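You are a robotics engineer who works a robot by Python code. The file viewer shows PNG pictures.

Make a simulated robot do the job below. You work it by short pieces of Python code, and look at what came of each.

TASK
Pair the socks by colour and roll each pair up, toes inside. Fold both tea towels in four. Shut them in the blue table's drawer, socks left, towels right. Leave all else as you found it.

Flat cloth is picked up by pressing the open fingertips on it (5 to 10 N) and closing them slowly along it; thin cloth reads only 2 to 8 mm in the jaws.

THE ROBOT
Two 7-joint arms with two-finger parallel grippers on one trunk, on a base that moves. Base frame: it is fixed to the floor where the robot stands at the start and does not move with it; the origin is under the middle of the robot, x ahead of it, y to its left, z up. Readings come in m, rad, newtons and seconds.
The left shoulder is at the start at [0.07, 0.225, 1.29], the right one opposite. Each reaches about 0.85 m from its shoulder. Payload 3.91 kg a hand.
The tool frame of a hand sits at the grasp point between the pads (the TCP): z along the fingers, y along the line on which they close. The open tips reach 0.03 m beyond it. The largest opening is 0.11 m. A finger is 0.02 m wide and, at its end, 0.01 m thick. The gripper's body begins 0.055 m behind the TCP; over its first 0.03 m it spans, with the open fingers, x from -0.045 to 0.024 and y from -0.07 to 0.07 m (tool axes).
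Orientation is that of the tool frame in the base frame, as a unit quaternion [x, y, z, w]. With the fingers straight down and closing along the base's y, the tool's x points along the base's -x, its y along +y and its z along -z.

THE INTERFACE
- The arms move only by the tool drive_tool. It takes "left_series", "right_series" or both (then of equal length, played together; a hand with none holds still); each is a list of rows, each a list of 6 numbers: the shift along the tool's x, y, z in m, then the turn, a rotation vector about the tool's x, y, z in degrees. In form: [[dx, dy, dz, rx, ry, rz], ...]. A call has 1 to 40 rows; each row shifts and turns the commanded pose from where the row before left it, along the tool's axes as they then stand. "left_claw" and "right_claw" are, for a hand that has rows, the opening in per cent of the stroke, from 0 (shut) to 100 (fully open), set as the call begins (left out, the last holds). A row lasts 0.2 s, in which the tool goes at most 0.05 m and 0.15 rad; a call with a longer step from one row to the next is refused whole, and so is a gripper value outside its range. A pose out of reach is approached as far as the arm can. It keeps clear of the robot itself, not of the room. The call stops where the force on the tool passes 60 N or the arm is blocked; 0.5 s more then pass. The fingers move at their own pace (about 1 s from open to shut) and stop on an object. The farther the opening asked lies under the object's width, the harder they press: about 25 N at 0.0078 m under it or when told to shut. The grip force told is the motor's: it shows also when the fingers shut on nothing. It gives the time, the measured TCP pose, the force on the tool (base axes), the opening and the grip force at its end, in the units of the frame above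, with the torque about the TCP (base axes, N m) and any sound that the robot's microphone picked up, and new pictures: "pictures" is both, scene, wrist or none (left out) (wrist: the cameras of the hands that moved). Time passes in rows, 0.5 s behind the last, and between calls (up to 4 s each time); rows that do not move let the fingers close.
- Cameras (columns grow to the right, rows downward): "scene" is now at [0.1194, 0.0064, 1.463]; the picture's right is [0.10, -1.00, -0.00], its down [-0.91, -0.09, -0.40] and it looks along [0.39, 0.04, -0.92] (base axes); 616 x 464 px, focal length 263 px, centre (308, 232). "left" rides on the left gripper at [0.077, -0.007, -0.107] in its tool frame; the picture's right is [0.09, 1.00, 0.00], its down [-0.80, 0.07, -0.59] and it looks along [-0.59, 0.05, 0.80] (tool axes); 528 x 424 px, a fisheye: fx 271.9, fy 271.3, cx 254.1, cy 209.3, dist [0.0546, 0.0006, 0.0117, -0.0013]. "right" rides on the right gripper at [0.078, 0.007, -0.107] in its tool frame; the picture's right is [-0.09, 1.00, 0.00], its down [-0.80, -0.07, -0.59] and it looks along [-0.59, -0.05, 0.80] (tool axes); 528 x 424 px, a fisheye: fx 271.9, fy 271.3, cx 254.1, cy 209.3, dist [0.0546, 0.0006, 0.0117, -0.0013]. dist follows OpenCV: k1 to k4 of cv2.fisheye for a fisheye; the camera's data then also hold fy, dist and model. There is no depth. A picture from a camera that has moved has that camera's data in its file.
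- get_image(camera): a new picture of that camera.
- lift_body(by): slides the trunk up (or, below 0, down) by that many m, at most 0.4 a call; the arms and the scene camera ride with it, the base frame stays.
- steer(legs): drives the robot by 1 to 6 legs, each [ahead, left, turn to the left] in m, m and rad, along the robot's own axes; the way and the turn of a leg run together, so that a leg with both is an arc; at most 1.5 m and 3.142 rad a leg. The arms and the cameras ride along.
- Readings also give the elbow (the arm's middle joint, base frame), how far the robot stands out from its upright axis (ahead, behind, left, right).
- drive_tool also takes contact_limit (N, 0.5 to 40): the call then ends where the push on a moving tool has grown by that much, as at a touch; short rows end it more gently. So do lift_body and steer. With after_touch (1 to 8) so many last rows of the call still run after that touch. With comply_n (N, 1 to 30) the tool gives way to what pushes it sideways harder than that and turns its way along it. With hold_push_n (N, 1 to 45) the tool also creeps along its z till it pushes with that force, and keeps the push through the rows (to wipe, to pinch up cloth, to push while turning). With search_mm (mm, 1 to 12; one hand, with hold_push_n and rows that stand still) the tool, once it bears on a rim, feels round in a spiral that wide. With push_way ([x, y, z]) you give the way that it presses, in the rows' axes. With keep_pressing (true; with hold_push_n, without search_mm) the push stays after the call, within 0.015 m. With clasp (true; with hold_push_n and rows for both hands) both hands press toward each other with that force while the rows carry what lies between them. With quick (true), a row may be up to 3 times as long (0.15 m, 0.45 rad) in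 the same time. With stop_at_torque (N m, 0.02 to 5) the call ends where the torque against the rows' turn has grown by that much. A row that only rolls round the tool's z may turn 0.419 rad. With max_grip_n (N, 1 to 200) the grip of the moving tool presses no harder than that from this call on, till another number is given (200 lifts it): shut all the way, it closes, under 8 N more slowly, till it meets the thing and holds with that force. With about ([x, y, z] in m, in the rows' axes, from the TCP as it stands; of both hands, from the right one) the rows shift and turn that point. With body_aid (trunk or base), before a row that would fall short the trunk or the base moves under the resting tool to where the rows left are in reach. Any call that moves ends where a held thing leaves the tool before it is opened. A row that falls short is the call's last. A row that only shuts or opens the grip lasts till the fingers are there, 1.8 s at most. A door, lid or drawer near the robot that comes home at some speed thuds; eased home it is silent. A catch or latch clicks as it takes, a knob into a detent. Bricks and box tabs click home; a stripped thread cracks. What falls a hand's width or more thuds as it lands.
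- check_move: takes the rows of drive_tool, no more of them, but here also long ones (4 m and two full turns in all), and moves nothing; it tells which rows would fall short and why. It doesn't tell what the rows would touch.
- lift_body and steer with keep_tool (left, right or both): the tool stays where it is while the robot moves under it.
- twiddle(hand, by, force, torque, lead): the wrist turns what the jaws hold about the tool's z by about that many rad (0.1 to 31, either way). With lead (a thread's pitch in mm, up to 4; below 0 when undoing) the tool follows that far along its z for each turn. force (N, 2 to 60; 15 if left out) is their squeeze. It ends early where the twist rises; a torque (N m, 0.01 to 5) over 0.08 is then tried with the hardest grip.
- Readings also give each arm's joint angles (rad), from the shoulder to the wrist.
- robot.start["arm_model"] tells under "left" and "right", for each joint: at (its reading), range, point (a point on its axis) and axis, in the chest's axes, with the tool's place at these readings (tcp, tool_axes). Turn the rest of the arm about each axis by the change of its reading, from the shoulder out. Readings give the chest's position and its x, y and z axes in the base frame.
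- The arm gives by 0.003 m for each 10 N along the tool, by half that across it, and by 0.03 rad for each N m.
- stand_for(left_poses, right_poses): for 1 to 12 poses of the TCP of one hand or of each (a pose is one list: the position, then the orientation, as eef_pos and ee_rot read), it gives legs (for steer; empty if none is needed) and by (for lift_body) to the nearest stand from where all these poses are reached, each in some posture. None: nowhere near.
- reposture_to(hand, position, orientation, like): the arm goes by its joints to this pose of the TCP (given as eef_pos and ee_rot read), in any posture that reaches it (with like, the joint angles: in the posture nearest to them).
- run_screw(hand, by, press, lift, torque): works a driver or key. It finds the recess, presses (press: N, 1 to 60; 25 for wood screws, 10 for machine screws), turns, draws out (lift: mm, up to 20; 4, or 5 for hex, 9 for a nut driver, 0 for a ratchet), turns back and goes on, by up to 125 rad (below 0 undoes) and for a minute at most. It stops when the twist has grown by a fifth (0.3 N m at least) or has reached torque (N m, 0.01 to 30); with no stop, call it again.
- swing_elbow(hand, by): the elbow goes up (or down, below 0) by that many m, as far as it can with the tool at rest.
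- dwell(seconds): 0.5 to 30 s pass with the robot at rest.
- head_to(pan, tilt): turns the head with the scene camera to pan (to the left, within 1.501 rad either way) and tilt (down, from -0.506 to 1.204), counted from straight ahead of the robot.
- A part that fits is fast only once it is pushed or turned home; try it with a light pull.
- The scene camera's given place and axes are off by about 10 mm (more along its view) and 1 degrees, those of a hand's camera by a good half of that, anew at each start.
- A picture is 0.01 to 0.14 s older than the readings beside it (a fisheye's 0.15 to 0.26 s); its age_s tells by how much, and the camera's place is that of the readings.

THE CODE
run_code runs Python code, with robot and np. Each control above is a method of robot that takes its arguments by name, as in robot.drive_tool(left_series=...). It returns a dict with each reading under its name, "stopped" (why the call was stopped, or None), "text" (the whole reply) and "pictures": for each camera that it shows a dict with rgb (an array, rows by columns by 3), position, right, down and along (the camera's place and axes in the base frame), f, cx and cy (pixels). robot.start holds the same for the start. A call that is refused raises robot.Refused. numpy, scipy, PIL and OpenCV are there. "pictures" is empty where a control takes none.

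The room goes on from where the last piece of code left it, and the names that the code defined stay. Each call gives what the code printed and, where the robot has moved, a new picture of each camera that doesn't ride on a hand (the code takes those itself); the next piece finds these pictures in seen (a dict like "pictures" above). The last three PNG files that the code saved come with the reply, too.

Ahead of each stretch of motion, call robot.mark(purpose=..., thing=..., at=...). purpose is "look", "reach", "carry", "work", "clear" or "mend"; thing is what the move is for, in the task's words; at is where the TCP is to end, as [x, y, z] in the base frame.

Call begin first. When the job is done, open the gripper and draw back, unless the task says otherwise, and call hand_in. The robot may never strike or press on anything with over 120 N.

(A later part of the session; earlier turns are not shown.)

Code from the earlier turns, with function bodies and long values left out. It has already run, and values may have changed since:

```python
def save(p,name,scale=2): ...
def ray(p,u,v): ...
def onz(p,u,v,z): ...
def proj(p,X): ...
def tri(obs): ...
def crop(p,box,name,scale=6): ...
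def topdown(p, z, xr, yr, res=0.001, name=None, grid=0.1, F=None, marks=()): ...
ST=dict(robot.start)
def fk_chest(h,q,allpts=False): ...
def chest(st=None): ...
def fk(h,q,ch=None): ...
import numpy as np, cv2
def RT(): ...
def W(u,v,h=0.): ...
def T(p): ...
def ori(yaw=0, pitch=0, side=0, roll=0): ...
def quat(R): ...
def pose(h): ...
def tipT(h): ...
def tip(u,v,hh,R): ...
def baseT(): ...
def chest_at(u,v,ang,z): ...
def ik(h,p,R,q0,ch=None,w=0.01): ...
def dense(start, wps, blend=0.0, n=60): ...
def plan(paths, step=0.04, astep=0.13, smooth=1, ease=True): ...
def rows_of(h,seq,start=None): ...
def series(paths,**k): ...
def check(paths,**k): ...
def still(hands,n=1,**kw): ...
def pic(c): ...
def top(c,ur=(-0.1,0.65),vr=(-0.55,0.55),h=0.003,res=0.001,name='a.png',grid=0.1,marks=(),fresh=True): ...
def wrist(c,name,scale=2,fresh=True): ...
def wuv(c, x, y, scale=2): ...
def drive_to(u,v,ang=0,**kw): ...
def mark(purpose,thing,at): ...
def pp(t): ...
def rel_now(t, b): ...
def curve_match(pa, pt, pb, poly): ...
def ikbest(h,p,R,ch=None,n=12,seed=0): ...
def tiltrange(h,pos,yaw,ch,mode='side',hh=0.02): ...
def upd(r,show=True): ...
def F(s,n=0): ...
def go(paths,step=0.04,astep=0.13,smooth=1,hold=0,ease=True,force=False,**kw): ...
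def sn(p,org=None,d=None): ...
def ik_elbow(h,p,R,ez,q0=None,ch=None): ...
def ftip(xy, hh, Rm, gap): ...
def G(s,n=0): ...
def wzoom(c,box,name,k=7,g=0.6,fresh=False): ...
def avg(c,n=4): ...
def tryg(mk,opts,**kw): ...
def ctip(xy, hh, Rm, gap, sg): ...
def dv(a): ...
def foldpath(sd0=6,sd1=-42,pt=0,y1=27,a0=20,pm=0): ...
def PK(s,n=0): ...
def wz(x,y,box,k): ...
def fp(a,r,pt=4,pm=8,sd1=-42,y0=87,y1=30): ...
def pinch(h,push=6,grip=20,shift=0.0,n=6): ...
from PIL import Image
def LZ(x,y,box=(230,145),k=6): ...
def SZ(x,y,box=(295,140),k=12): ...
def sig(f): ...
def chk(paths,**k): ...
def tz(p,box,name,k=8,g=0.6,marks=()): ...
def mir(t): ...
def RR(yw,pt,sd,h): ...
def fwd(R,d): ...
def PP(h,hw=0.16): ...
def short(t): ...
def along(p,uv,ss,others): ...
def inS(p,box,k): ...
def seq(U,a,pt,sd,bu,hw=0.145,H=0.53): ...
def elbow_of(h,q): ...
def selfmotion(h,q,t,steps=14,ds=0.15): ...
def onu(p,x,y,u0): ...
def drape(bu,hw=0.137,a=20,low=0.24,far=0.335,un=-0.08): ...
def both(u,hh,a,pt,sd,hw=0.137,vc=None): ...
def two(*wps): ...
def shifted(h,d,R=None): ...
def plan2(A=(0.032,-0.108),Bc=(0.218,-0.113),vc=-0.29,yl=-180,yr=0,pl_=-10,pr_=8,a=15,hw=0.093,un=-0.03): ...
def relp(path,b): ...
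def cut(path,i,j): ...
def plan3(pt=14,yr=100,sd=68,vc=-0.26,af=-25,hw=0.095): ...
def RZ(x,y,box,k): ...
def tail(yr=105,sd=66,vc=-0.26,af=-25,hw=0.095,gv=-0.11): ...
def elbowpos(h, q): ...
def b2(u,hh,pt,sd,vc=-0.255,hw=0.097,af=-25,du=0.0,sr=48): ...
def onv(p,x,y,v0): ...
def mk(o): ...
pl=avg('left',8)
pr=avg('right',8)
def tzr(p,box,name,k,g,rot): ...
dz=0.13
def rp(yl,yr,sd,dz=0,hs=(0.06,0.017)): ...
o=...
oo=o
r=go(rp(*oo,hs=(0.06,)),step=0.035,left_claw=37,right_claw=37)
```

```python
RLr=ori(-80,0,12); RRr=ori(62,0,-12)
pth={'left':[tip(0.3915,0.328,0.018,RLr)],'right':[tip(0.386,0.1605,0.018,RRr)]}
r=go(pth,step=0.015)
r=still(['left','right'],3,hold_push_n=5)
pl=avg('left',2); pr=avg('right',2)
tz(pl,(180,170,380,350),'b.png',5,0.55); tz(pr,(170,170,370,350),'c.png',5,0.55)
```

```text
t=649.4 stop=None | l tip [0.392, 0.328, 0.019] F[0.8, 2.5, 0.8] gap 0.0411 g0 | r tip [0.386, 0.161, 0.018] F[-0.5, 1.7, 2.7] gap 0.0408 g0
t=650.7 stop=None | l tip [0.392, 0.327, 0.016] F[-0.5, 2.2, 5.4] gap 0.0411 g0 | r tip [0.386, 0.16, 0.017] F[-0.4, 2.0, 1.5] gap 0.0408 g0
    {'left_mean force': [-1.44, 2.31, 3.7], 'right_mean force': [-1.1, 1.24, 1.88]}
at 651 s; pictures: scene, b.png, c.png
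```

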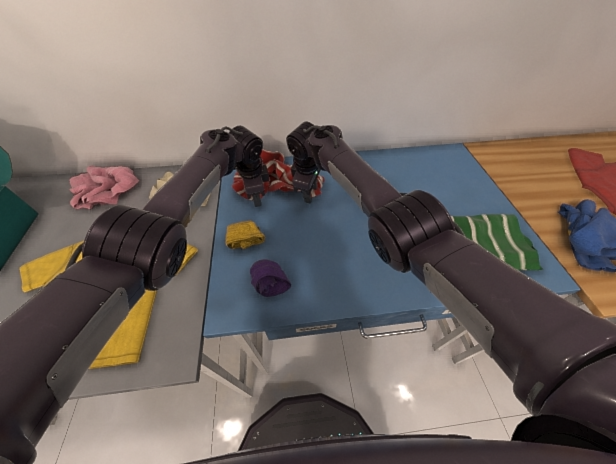

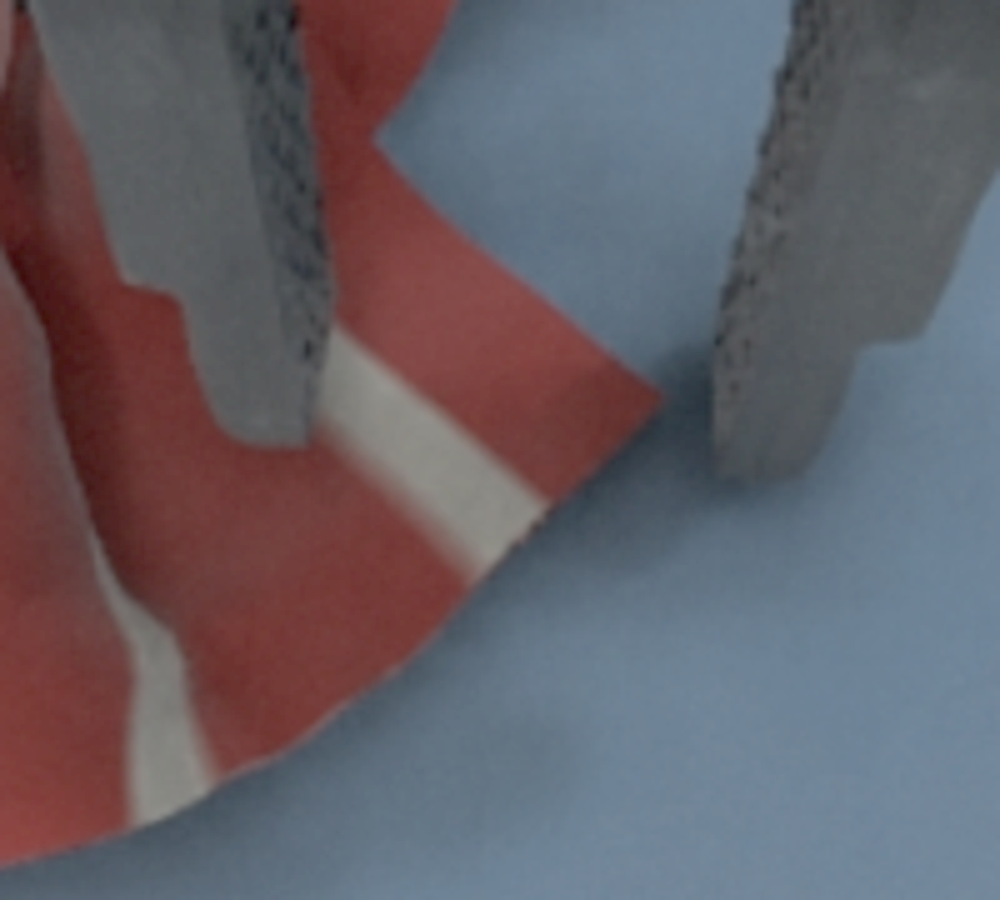

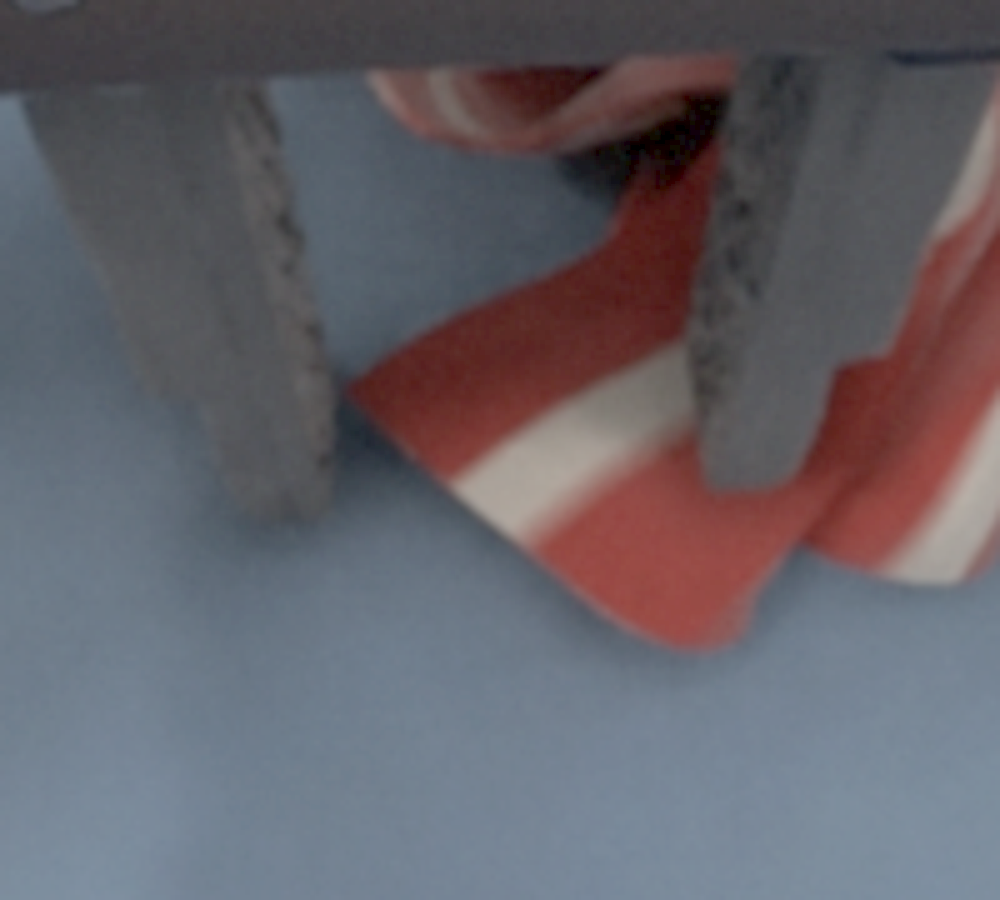

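```python
r=still(['left','right'],2,hold_push_n=6)
rows={}
for h,hd in (('left',10),('right',-28)):
    p0,R0=pose(h); dl=R0.T@(np.array(W(0.011*np.cos(np.radians(hd)),0.011*np.sin(np.radians(hd)),0))-np.array(W(0,0,0)))
    rows[h]=[list(dl/6)+[0,0,0]]*6+[[0]*6]*3
r=robot.drive_tool(left_series=rows['left'],right_series=rows['right'],left_claw=0,right_claw=0,hold_push_n=5,max_grip_n=30); upd(r)
pl=pic('left'); pr=pic('right')
tz(pl,(180,170,380,350),'b.png',5,0.55); tz(pr,(170,170,370,350),'c.png',5,0.55)
```

```text
t=651.4 stop=None | l tip [0.392, 0.327, 0.016] F[-1.1, 2.5, 6.5] gap 0.0411 g1 | r tip [0.386, 0.16, 0.017] F[-0.6, 1.7, 4.8] gap 0.0408 g0
    {'left_mean force': [-0.87, 1.98, 5.22], 'right_mean force': [-1.75, 1.02, 4.02]}
t=653.0 stop=None | l tip [0.403, 0.328, 0.013] F[-0.7, 1.3, 3.6] gap 0.0000 g14 | r tip [0.398, 0.155, 0.015] F[0.0, 2.2, 2.1] gap 0.0029 g4
    {'left hand out of reach, approached as far as the arm can': 'row 6 (row 6: the arm is stretched; short by 0.002 m and 0.0 rad)'}
at 653 s; pictures: scene, b.png, c.png
```

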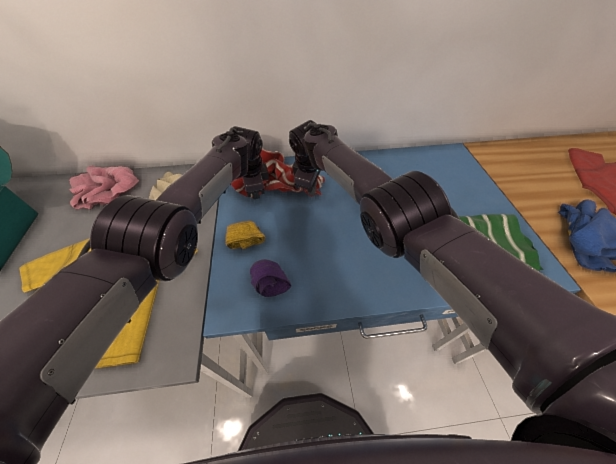

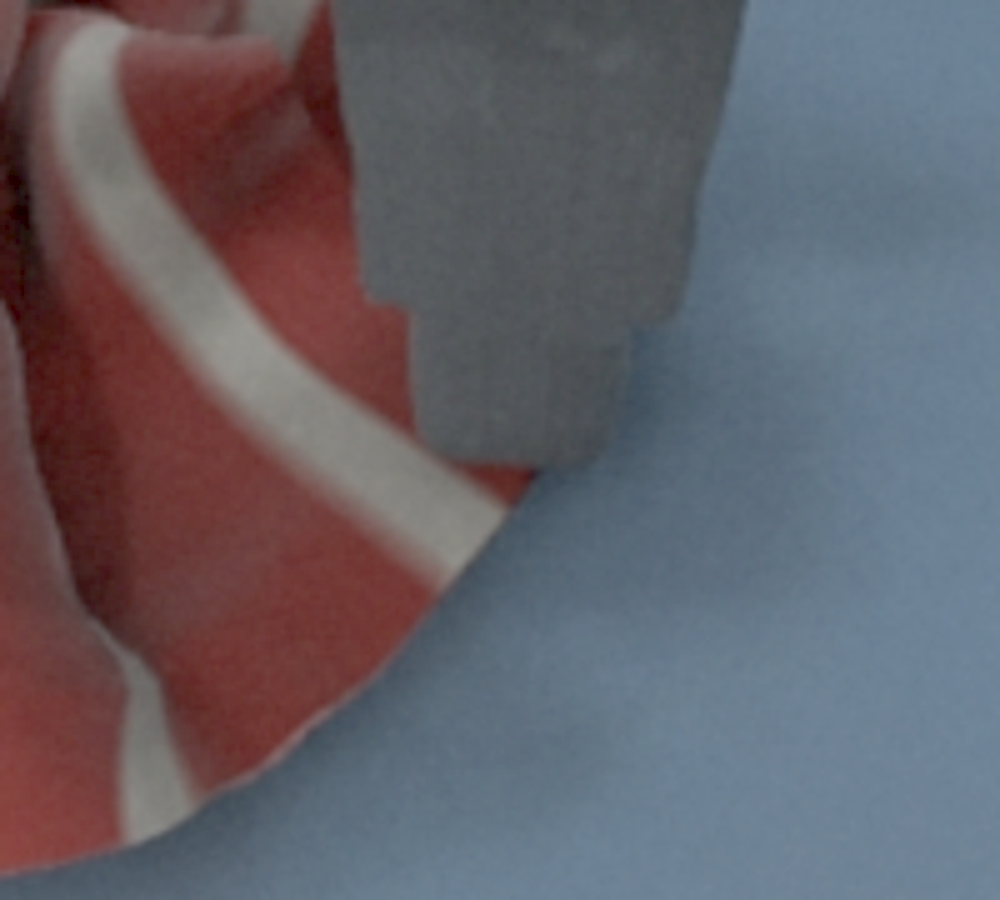

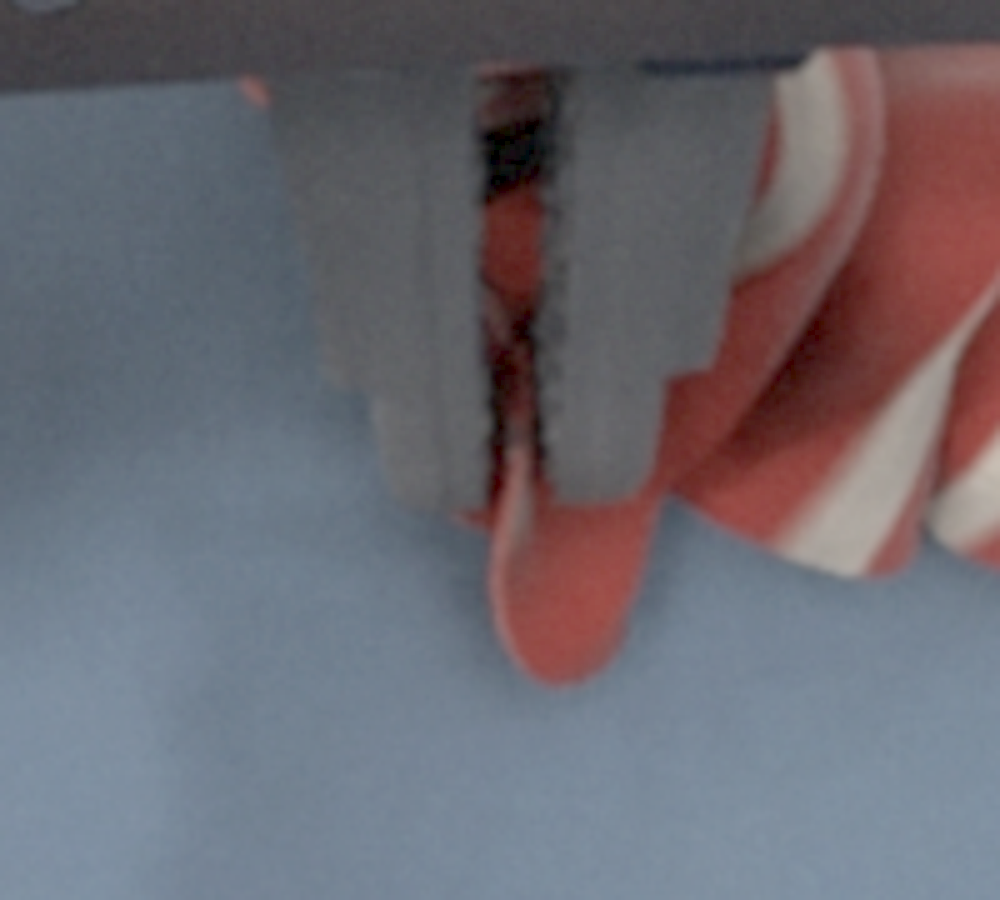

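```python
mark('mend','red tea towel',W(0.365,0.325,0.014))
RL4=ori(-80,0,4)
r=go({'left':[tip(0.39,0.326,0.0118,ori(-80,0,9)),tip(0.35,0.322,0.0118,RL4)]},step=0.01)
r=go({'left':[tip(0.352,0.322,0.024,RL4),tip(0.36,0.324,0.032,RL4)]},step=0.006,left_claw=37,hold=2)
pl=avg('left',2); tz(pl,(160,170,400,370),'b.png',4,0.55)
top('left',ur=(0.30,0.47),vr=(0.24,0.41),h=0.013,res=0.0002,name='c.png',grid=0.02)
```

```text
t=654.6 stop=None | l tip [0.347, 0.323, 0.012] F[2.2, 3.1, 1.2] gap 0.0000 g14 | r tip [0.398, 0.155, 0.015] F[-0.6, 2.9, 2.8] gap 0.0029 g4
t=657.0 stop=None | l tip [0.362, 0.323, 0.029] F[0.2, 2.7, 0.2] gap 0.0400 g0 | r tip [0.399, 0.155, 0.015] F[-1.1, 3.1, 3.5] gap 0.0029 g4
    {'left_mean force': [-0.71, 2.35, 0.3], 'right_mean force': [-2.01, 2.43, 3.29]}
at 657 s; pictures: scene, b.png, c.png
```

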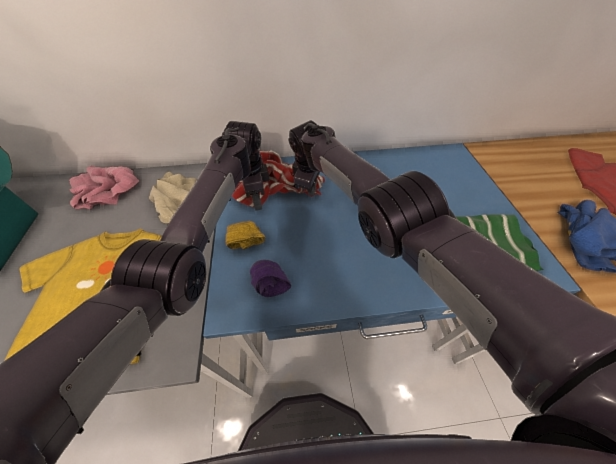

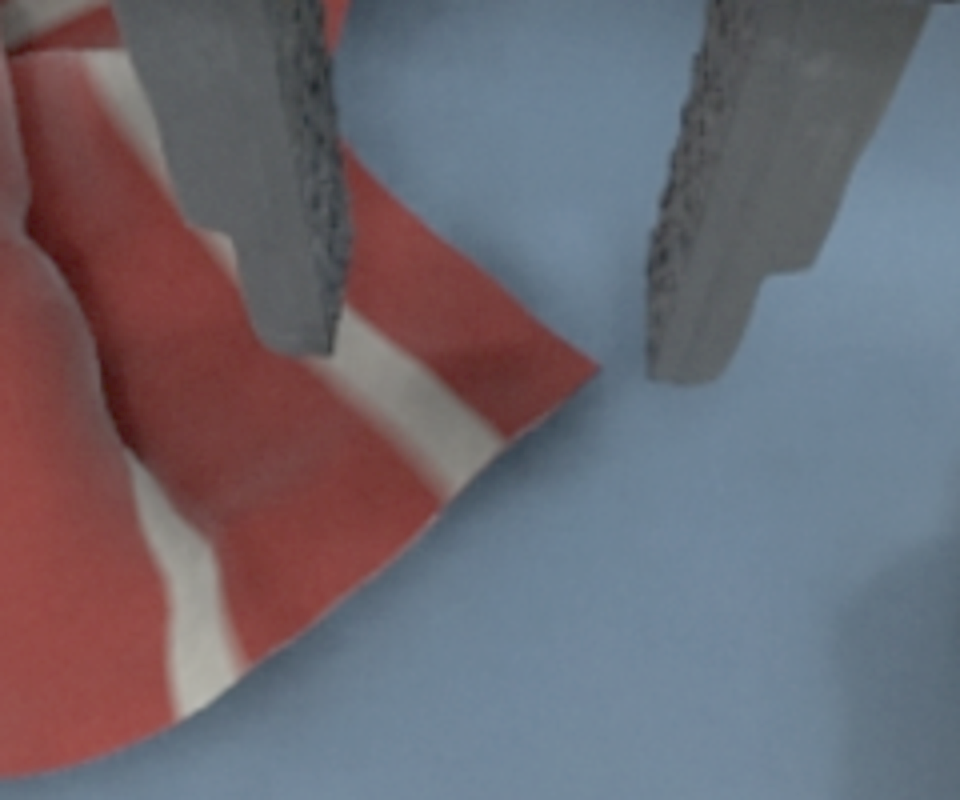

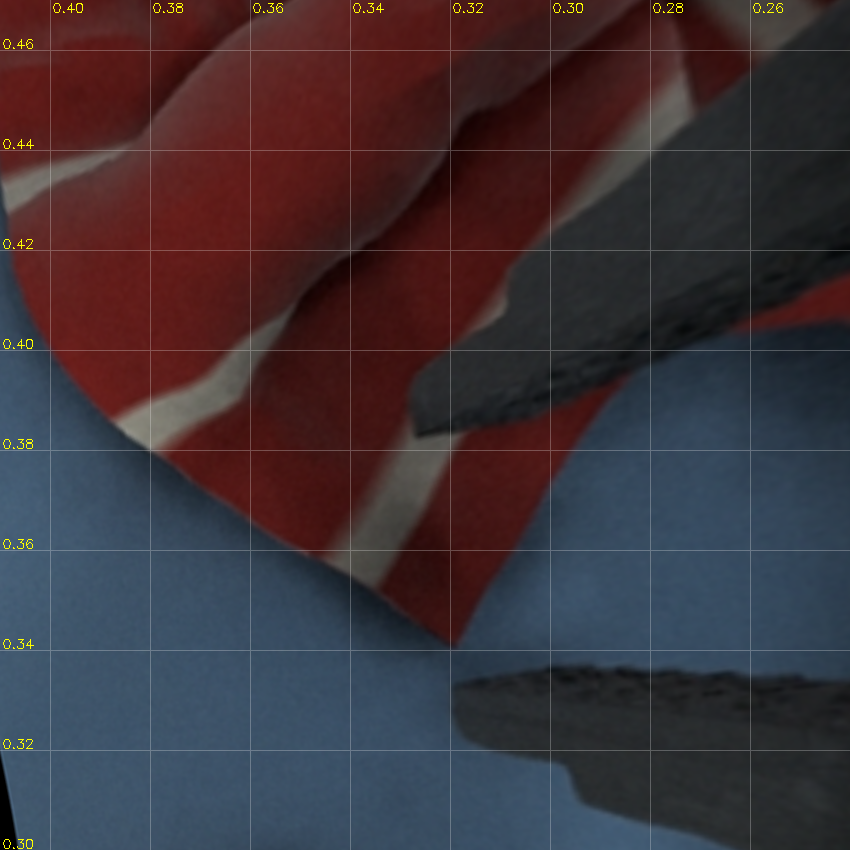

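```python
RL2=ori(-80,0,2)
r=go({'left':[tip(0.363,0.323,0.0145,RL2)]},step=0.008)
r=still(['left'],3,hold_push_n=7)
pl=pic('left'); tz(pl,(180,170,380,350),'a.png',4,0.55)
r=robot.drive_tool(left_series=[[0]*6]*9,left_claw=0,hold_push_n=6.5,max_grip_n=30); upd(r)
r=robot.drive_tool(right_series=[[0]*6]*3,right_claw=0,max_grip_n=30); upd(r)
pl=pic('left'); pr=pic('right')
tz(pl,(180,170,380,350),'b.png',5,0.55); tz(pr,(170,170,370,350),'c.png',5,0.55)
```

```text
t=658.0 stop=None | l tip [0.365, 0.323, 0.014] F[0.7, 2.0, -1.2] gap 0.0400 g0 | r tip [0.398, 0.155, 0.015] F[-1.4, 2.7, 3.5] gap 0.0029 g5
t=658.9 stop=None | l tip [0.366, 0.323, 0.012] F[-0.4, 2.9, 8.0] gap 0.0400 g0 | r tip [0.397, 0.155, 0.015] F[0.6, 2.3, 3.0] gap 0.0029 g4
    {'left_mean force': [-0.66, 2.4, 3.7], 'right_mean force': [-1.56, 2.33, 3.33]}
t=665.7 stop=None | l tip [0.368, 0.323, 0.011] F[2.1, 2.1, 6.1] gap 0.0031 g4 | r tip [0.398, 0.155, 0.015] F[-0.1, 2.7, 4.0] gap 0.0029 g4
    {'left_mean force': [0.67, 2.8, 6.55], 'right_mean force': [-0.92, 2.4, 3.49]}
t=666.5 stop=None | l tip [0.368, 0.323, 0.012] F[2.3, 2.2, 5.8] gap 0.0031 g5 | r tip [0.398, 0.155, 0.015] F[-0.2, 2.6, 3.5] gap 0.0029 g4
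    {'left_mean force': [1.2, 2.9, 5.89], 'right_mean force': [-1.06, 2.44, 3.58]}
at 666 s; pictures: scene, a.png, b.png, c.png
```

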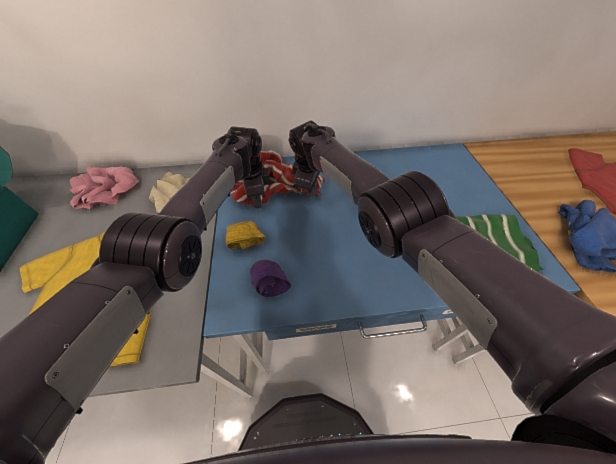

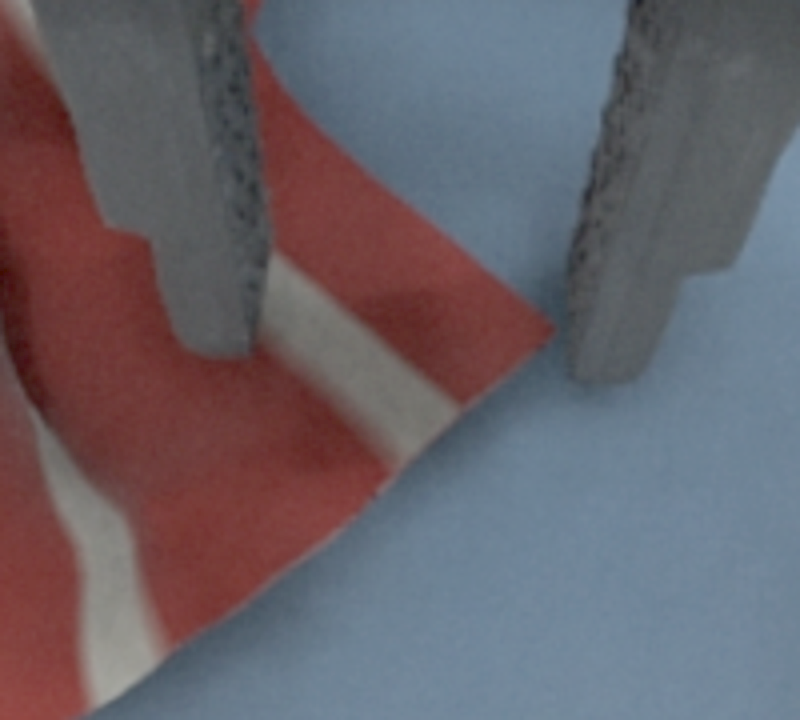

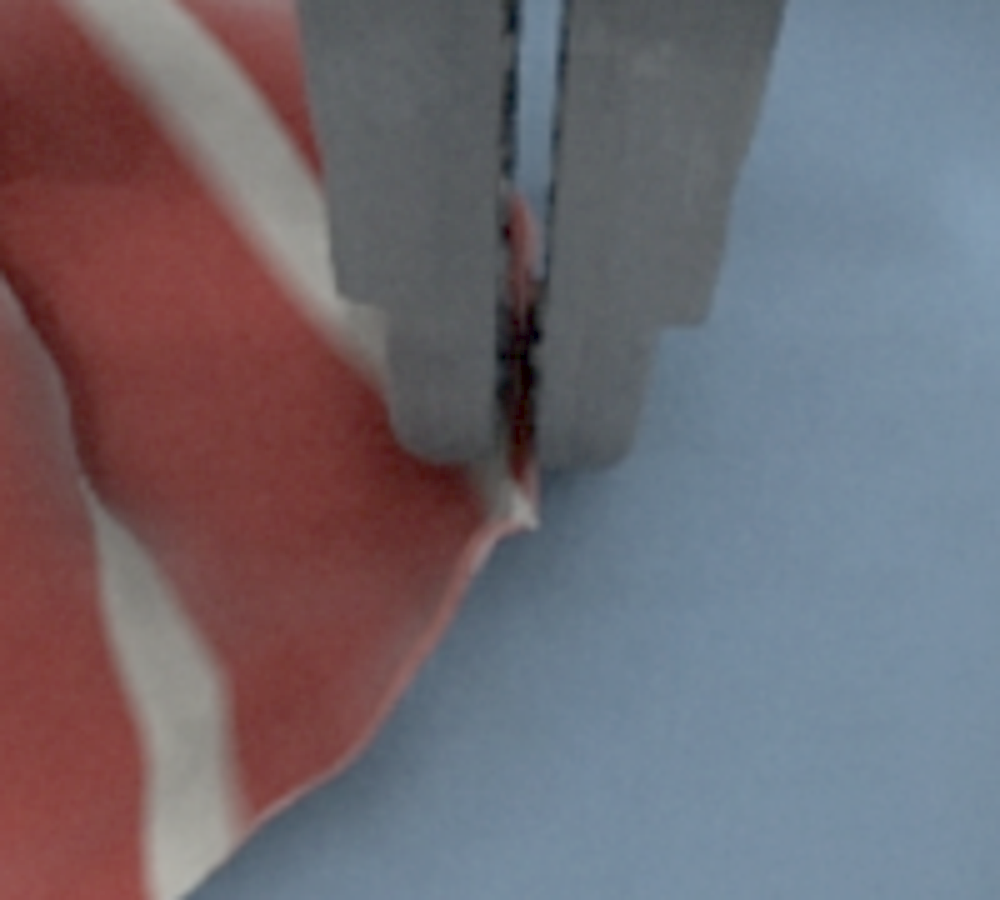

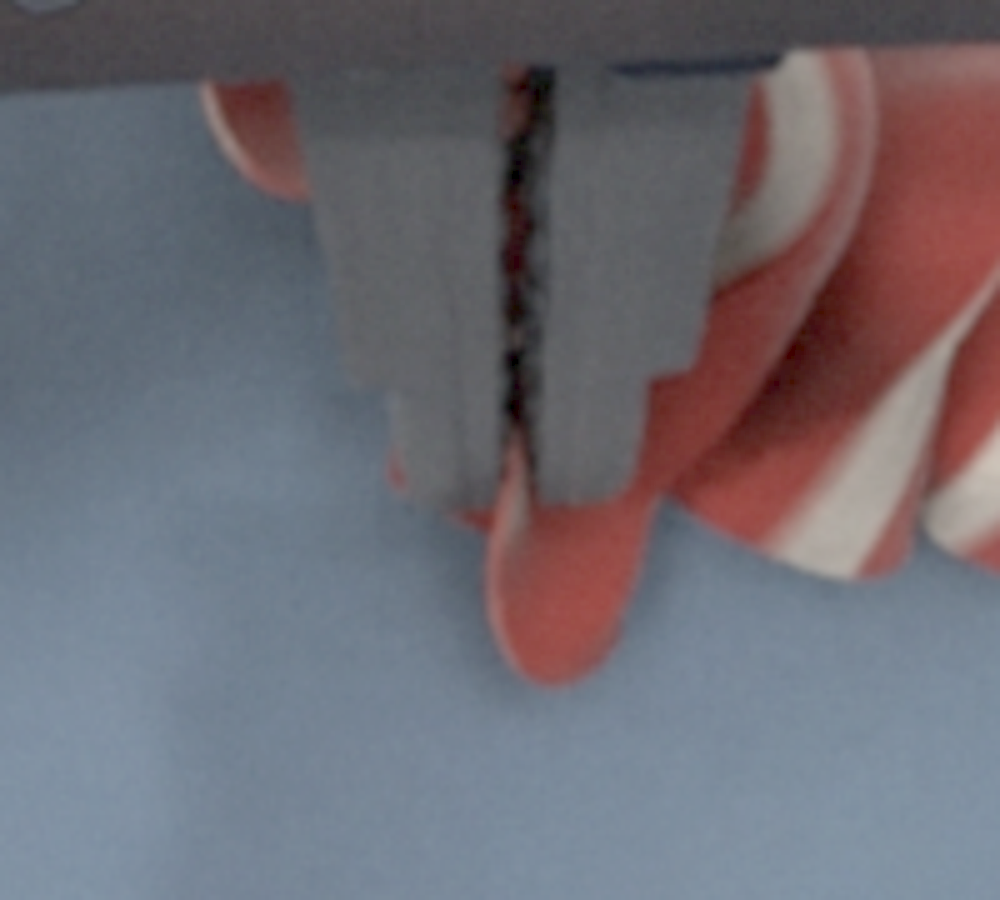

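```python
z=[[0]*6]*3
r=robot.drive_tool(left_series=z,right_series=z,left_claw=0,right_claw=0,max_grip_n=22); upd(r)
mark('work','red tea towel',W(0.24,0.10,0.53))
r=go({'left':[tip(0.355,0.325,0.065,ori(-85,0,14))],'right':[tip(0.375,0.152,0.065,ori(70,0,-16))]},step=0.015)
pl=avg('left',2); pr=avg('right',2)
tz(pl,(140,170,400,400),'b.png',4,0.55); tz(pr,(140,170,400,400),'c.png',4,0.55)
```

```text
t=667.5 stop=None | l tip [0.368, 0.322, 0.012] F[2.3, 2.9, 5.0] gap 0.0023 g25 | r tip [0.398, 0.155, 0.015] F[-0.3, 1.6, 3.6] gap 0.0021 g25
    {'left_mean force': [0.91, 2.88, 5.38], 'right_mean force': [-0.97, 1.92, 3.92]}
t=669.6 stop=None | l tip [0.353, 0.326, 0.062] F[1.1, 3.4, -0.8] gap 0.0023 g25 | r tip [0.372, 0.15, 0.066] F[0.9, 1.3, 1.4] gap 0.0021 g24
at 670 s; pictures: scene, b.png, c.png
```

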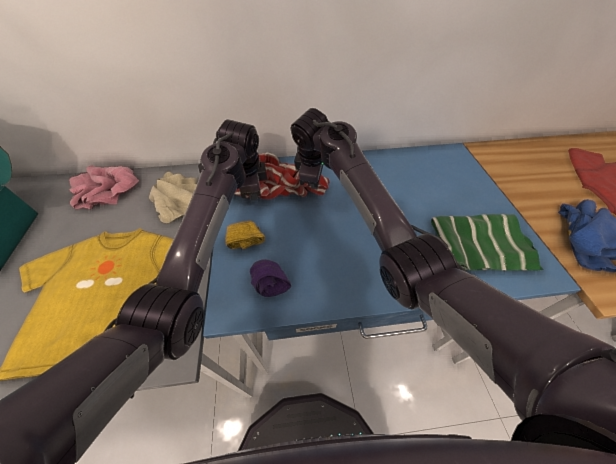

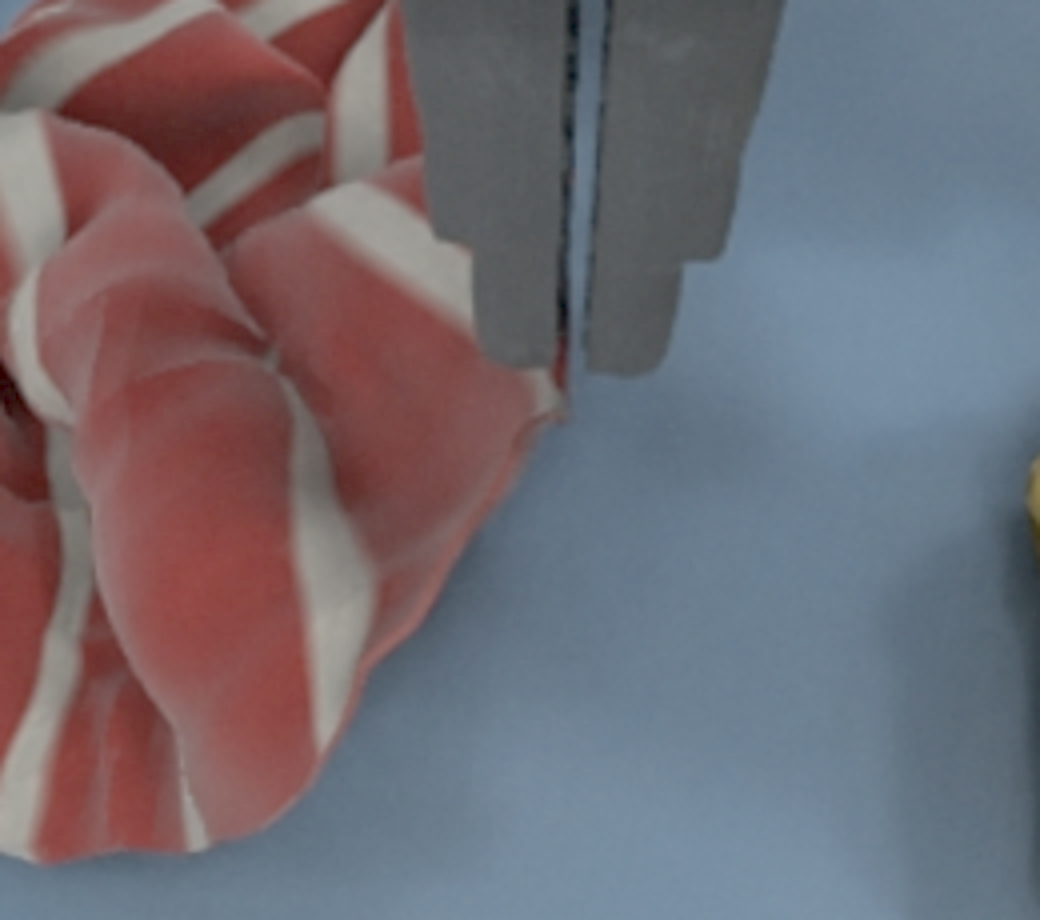

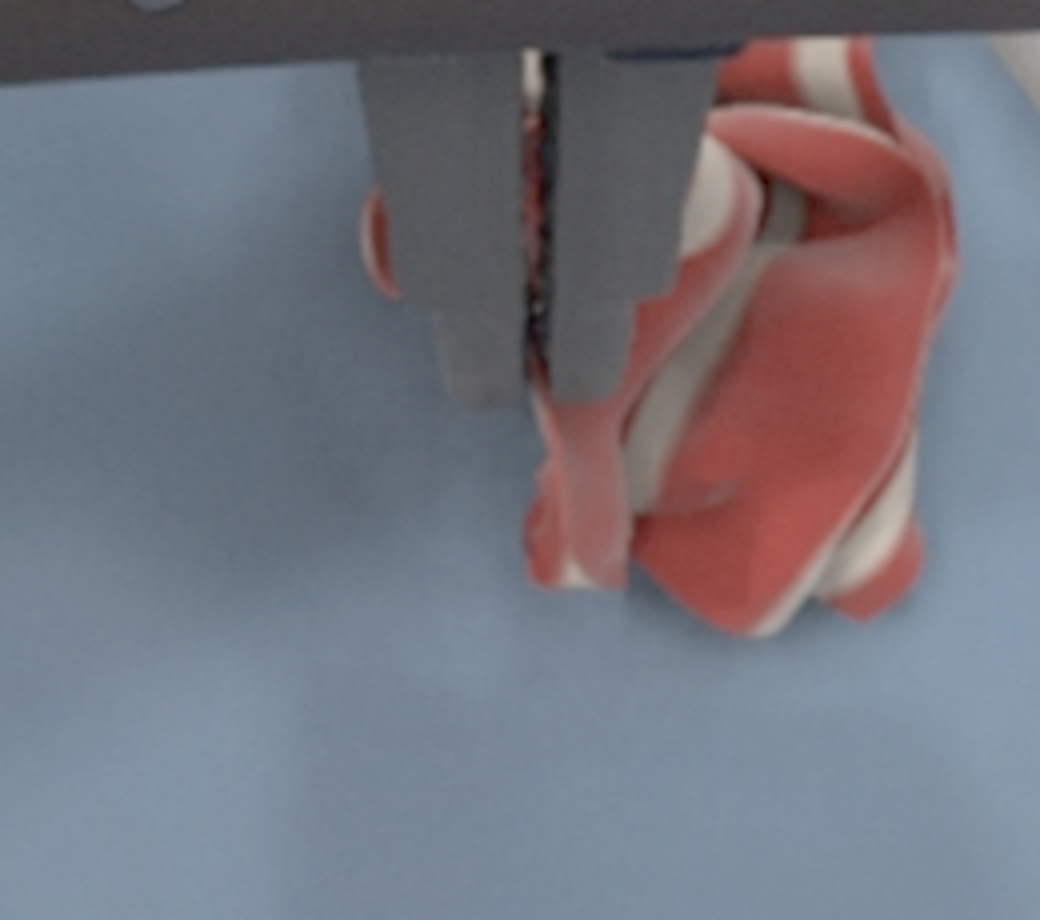

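```python
import inspect
print(baseT(), tipT('left'), tipT('right'))
print(ST.keys() if hasattr(ST,'keys') else ST)
```

```text
[-0.3321  0.247   0.0421] [0.3527 0.3258 0.0619] [0.3717 0.1504 0.0657]
dict_keys(['stopped', 'text', 'time_s', 'left_eef_pos', 'left_ee_rot', 'left_force', 'left_wrist_torque', 'left_finger_gap', 'left_grasp_force', 'left_joint angles', 'left_elbow', 'right_eef_pos', 'right_ee_rot', 'right_force', 'right_wrist_torque', 'right_finger_gap', 'right_grasp_force', 'right_joint angles', 'right_elbow', 'trunk travel left (down, up)', 'robot x, y, heading', 'stands out', 'chest position', 'chest axes', 'head pan, tilt', 'pictures', 'arm_model', "left joints allow a turn about the tool's z of", "right joints allow a turn about the tool's z of", 'left_mean force', 'right_mean force', 'left hand out of reach, approached as far as the arm can'])
at 670 s; pictures: none, as the robot has not moved
```

```python
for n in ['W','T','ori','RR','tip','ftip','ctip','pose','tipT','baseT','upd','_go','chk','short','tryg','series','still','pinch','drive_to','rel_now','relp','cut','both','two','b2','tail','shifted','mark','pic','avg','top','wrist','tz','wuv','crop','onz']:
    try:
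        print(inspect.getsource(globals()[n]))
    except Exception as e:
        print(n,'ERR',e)
p=avg('scene',4)
from PIL import Image
Image.fromarray(p['rgb'].astype('uint8')).resize((1232,928),Image.LANCZOS).save('a.png')
```

```text
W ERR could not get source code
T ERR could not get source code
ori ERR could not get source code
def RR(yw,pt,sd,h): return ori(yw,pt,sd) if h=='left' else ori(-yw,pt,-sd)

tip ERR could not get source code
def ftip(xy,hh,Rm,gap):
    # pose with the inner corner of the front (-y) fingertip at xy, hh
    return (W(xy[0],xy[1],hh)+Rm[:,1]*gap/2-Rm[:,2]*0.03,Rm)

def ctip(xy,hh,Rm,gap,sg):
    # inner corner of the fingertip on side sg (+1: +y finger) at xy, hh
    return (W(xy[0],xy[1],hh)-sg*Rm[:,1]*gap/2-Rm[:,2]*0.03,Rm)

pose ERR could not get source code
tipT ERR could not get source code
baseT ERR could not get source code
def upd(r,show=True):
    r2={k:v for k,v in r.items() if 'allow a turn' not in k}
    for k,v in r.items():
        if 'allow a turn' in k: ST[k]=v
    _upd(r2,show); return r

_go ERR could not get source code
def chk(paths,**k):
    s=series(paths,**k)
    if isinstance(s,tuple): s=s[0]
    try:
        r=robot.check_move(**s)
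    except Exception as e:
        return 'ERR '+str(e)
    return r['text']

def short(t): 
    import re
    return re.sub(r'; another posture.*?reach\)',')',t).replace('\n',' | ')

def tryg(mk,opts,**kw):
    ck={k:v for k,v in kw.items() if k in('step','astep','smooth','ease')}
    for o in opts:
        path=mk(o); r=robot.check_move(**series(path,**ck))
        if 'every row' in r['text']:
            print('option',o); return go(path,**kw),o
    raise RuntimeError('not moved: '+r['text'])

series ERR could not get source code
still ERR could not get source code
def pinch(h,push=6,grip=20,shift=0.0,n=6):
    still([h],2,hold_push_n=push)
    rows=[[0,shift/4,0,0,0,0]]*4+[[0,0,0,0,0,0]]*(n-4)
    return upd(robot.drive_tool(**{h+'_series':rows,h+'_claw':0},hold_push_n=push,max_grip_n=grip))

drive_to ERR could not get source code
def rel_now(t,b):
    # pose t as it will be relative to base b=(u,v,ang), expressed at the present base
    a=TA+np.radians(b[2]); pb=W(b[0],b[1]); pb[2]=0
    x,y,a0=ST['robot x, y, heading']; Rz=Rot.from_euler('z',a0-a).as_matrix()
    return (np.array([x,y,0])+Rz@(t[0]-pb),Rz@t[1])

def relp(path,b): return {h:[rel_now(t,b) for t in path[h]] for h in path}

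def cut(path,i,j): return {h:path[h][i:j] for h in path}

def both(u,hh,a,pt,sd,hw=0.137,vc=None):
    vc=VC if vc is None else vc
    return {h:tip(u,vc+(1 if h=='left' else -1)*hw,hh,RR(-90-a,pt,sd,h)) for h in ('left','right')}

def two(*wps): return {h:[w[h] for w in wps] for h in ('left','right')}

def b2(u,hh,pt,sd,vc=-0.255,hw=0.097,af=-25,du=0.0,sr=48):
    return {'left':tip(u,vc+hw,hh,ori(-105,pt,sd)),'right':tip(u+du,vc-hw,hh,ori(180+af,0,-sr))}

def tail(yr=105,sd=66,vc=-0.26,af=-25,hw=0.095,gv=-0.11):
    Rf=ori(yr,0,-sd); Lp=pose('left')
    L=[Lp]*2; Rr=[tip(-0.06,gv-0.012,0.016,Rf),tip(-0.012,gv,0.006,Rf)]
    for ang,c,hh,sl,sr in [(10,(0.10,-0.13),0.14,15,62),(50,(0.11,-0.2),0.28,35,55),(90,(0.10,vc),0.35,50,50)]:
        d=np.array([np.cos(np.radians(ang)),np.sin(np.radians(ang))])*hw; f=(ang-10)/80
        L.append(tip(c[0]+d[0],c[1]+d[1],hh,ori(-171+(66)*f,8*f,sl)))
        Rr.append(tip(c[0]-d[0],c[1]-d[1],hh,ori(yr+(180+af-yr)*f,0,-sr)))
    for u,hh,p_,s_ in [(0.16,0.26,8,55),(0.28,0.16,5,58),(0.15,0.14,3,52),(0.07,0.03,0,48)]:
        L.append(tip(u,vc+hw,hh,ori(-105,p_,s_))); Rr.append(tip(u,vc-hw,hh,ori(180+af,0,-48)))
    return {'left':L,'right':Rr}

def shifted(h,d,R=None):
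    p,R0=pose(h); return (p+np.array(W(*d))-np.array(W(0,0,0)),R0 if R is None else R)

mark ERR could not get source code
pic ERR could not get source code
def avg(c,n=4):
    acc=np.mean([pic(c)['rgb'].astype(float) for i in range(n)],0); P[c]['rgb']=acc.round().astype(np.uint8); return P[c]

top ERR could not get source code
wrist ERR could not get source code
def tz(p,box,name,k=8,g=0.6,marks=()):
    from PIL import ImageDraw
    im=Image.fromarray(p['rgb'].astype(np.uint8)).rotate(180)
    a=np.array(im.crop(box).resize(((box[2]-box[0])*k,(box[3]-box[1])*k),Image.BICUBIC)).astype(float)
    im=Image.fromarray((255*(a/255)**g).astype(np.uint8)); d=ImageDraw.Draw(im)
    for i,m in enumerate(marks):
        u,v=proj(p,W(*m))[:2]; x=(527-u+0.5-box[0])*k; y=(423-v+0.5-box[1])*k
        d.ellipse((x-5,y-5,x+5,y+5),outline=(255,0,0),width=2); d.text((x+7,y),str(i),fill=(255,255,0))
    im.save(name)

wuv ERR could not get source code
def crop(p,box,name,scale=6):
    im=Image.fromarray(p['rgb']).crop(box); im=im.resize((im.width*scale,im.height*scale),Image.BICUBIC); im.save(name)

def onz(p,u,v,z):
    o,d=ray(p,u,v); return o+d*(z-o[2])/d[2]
at 670 s; pictures: a.png
```

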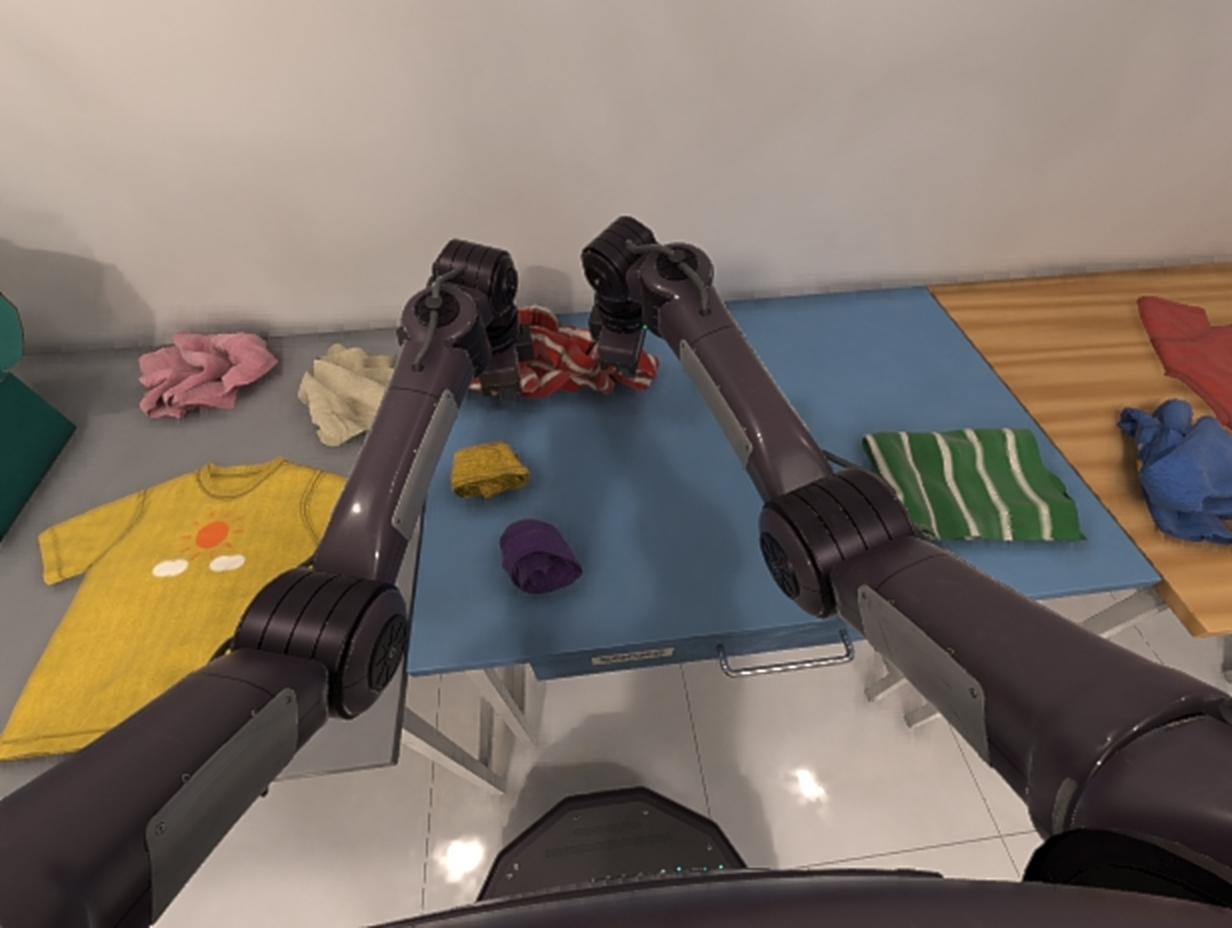

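```python
print(ST['trunk travel left (down, up)'], ST['chest position'])
def lowered(path,dz): return {h:[(p-np.array([0,0,dz]),R) for p,R in path[h]] for h in path}
for a in (15,25,35):
  for pt in (6,12):
    path=two(both(0.345,0.34,0,4,35,hw=0.10,vc=0.225),both(0.33,0.47,a*0.6,pt*0.8,56,hw=0.12,vc=0.21),both(0.30,0.57,a,pt,68,hw=0.135,vc=0.20))
    print(a,pt,short(chk(lowered(path,0.13),step=0.03))[:300])
print(ST['left_joint angles'],ST['right_joint angles'])
```

```text
[-0.654, 0.286] [0.0726, 0.1688, 1.1584]
15 6 every row is in reach
15 12 every row is in reach
25 6 every row is in reach
25 12 every row is in reach
35 6 every row is in reach
35 12 every row is in reach
[0.785, -0.131, -0.246, 1.026, -0.099, -1.588, -1.11] [0.899, -0.075, -0.283, 0.88, -0.456, -1.532, -0.503]
at 670 s; pictures: scene
```

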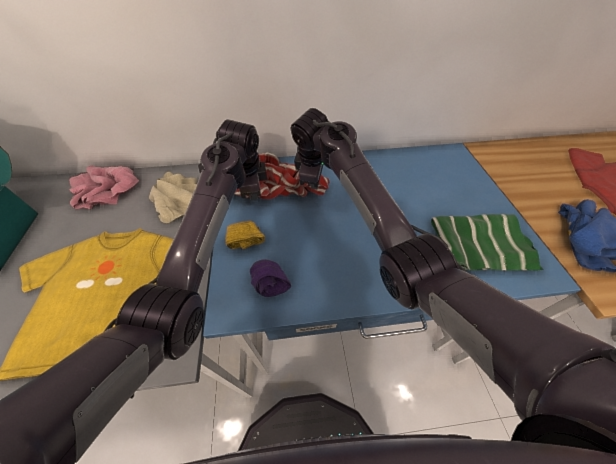

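```python
mark('work','red tea towel',W(0.30,0.20,0.57))
r=upd(robot.lift_body(by=0.13))
print(tipT('left'),tipT('right'))
path=two(both(0.345,0.34,0,4,35,hw=0.10,vc=0.225),both(0.33,0.47,12,8,56,hw=0.115,vc=0.21),both(0.31,0.56,20,10,66,hw=0.125,vc=0.20))
r=go(path,step=0.03)
print(tipT('left'),tipT('right'),ST['left_joint angles'],ST['right_joint angles'])
p=avg('scene',3); Image.fromarray(p['rgb']).resize((1232,928),Image.LANCZOS).save('a.png')
wrist('left','b.png'); wrist('right','c.png')
```

```text
t=671.8 stop=None | l tip [0.353, 0.325, 0.19] F[0.4, 2.3, -0.1] gap 0.0023 g26 | r tip [0.372, 0.15, 0.194] F[-1.1, 2.0, 0.9] gap 0.0021 g25
[0.3529 0.3252 0.1902] [0.372  0.1504 0.1941]
t=681.3 stop=None | l tip [0.308, 0.325, 0.562] F[0.3, 3.4, 1.9] gap 0.0023 g24 | r tip [0.309, 0.076, 0.561] F[0.8, 2.8, 2.5] gap 0.0021 g25
[0.3079 0.3245 0.5619] [0.3092 0.076  0.5614] [1.499, 0.763, -0.935, 1.866, -1.134, -0.518, 0.583] [1.716, 1.089, -1.236, 1.911, -0.909, -0.239, 0.532]
at 683 s; pictures: scene, a.png, b.png, c.png
```

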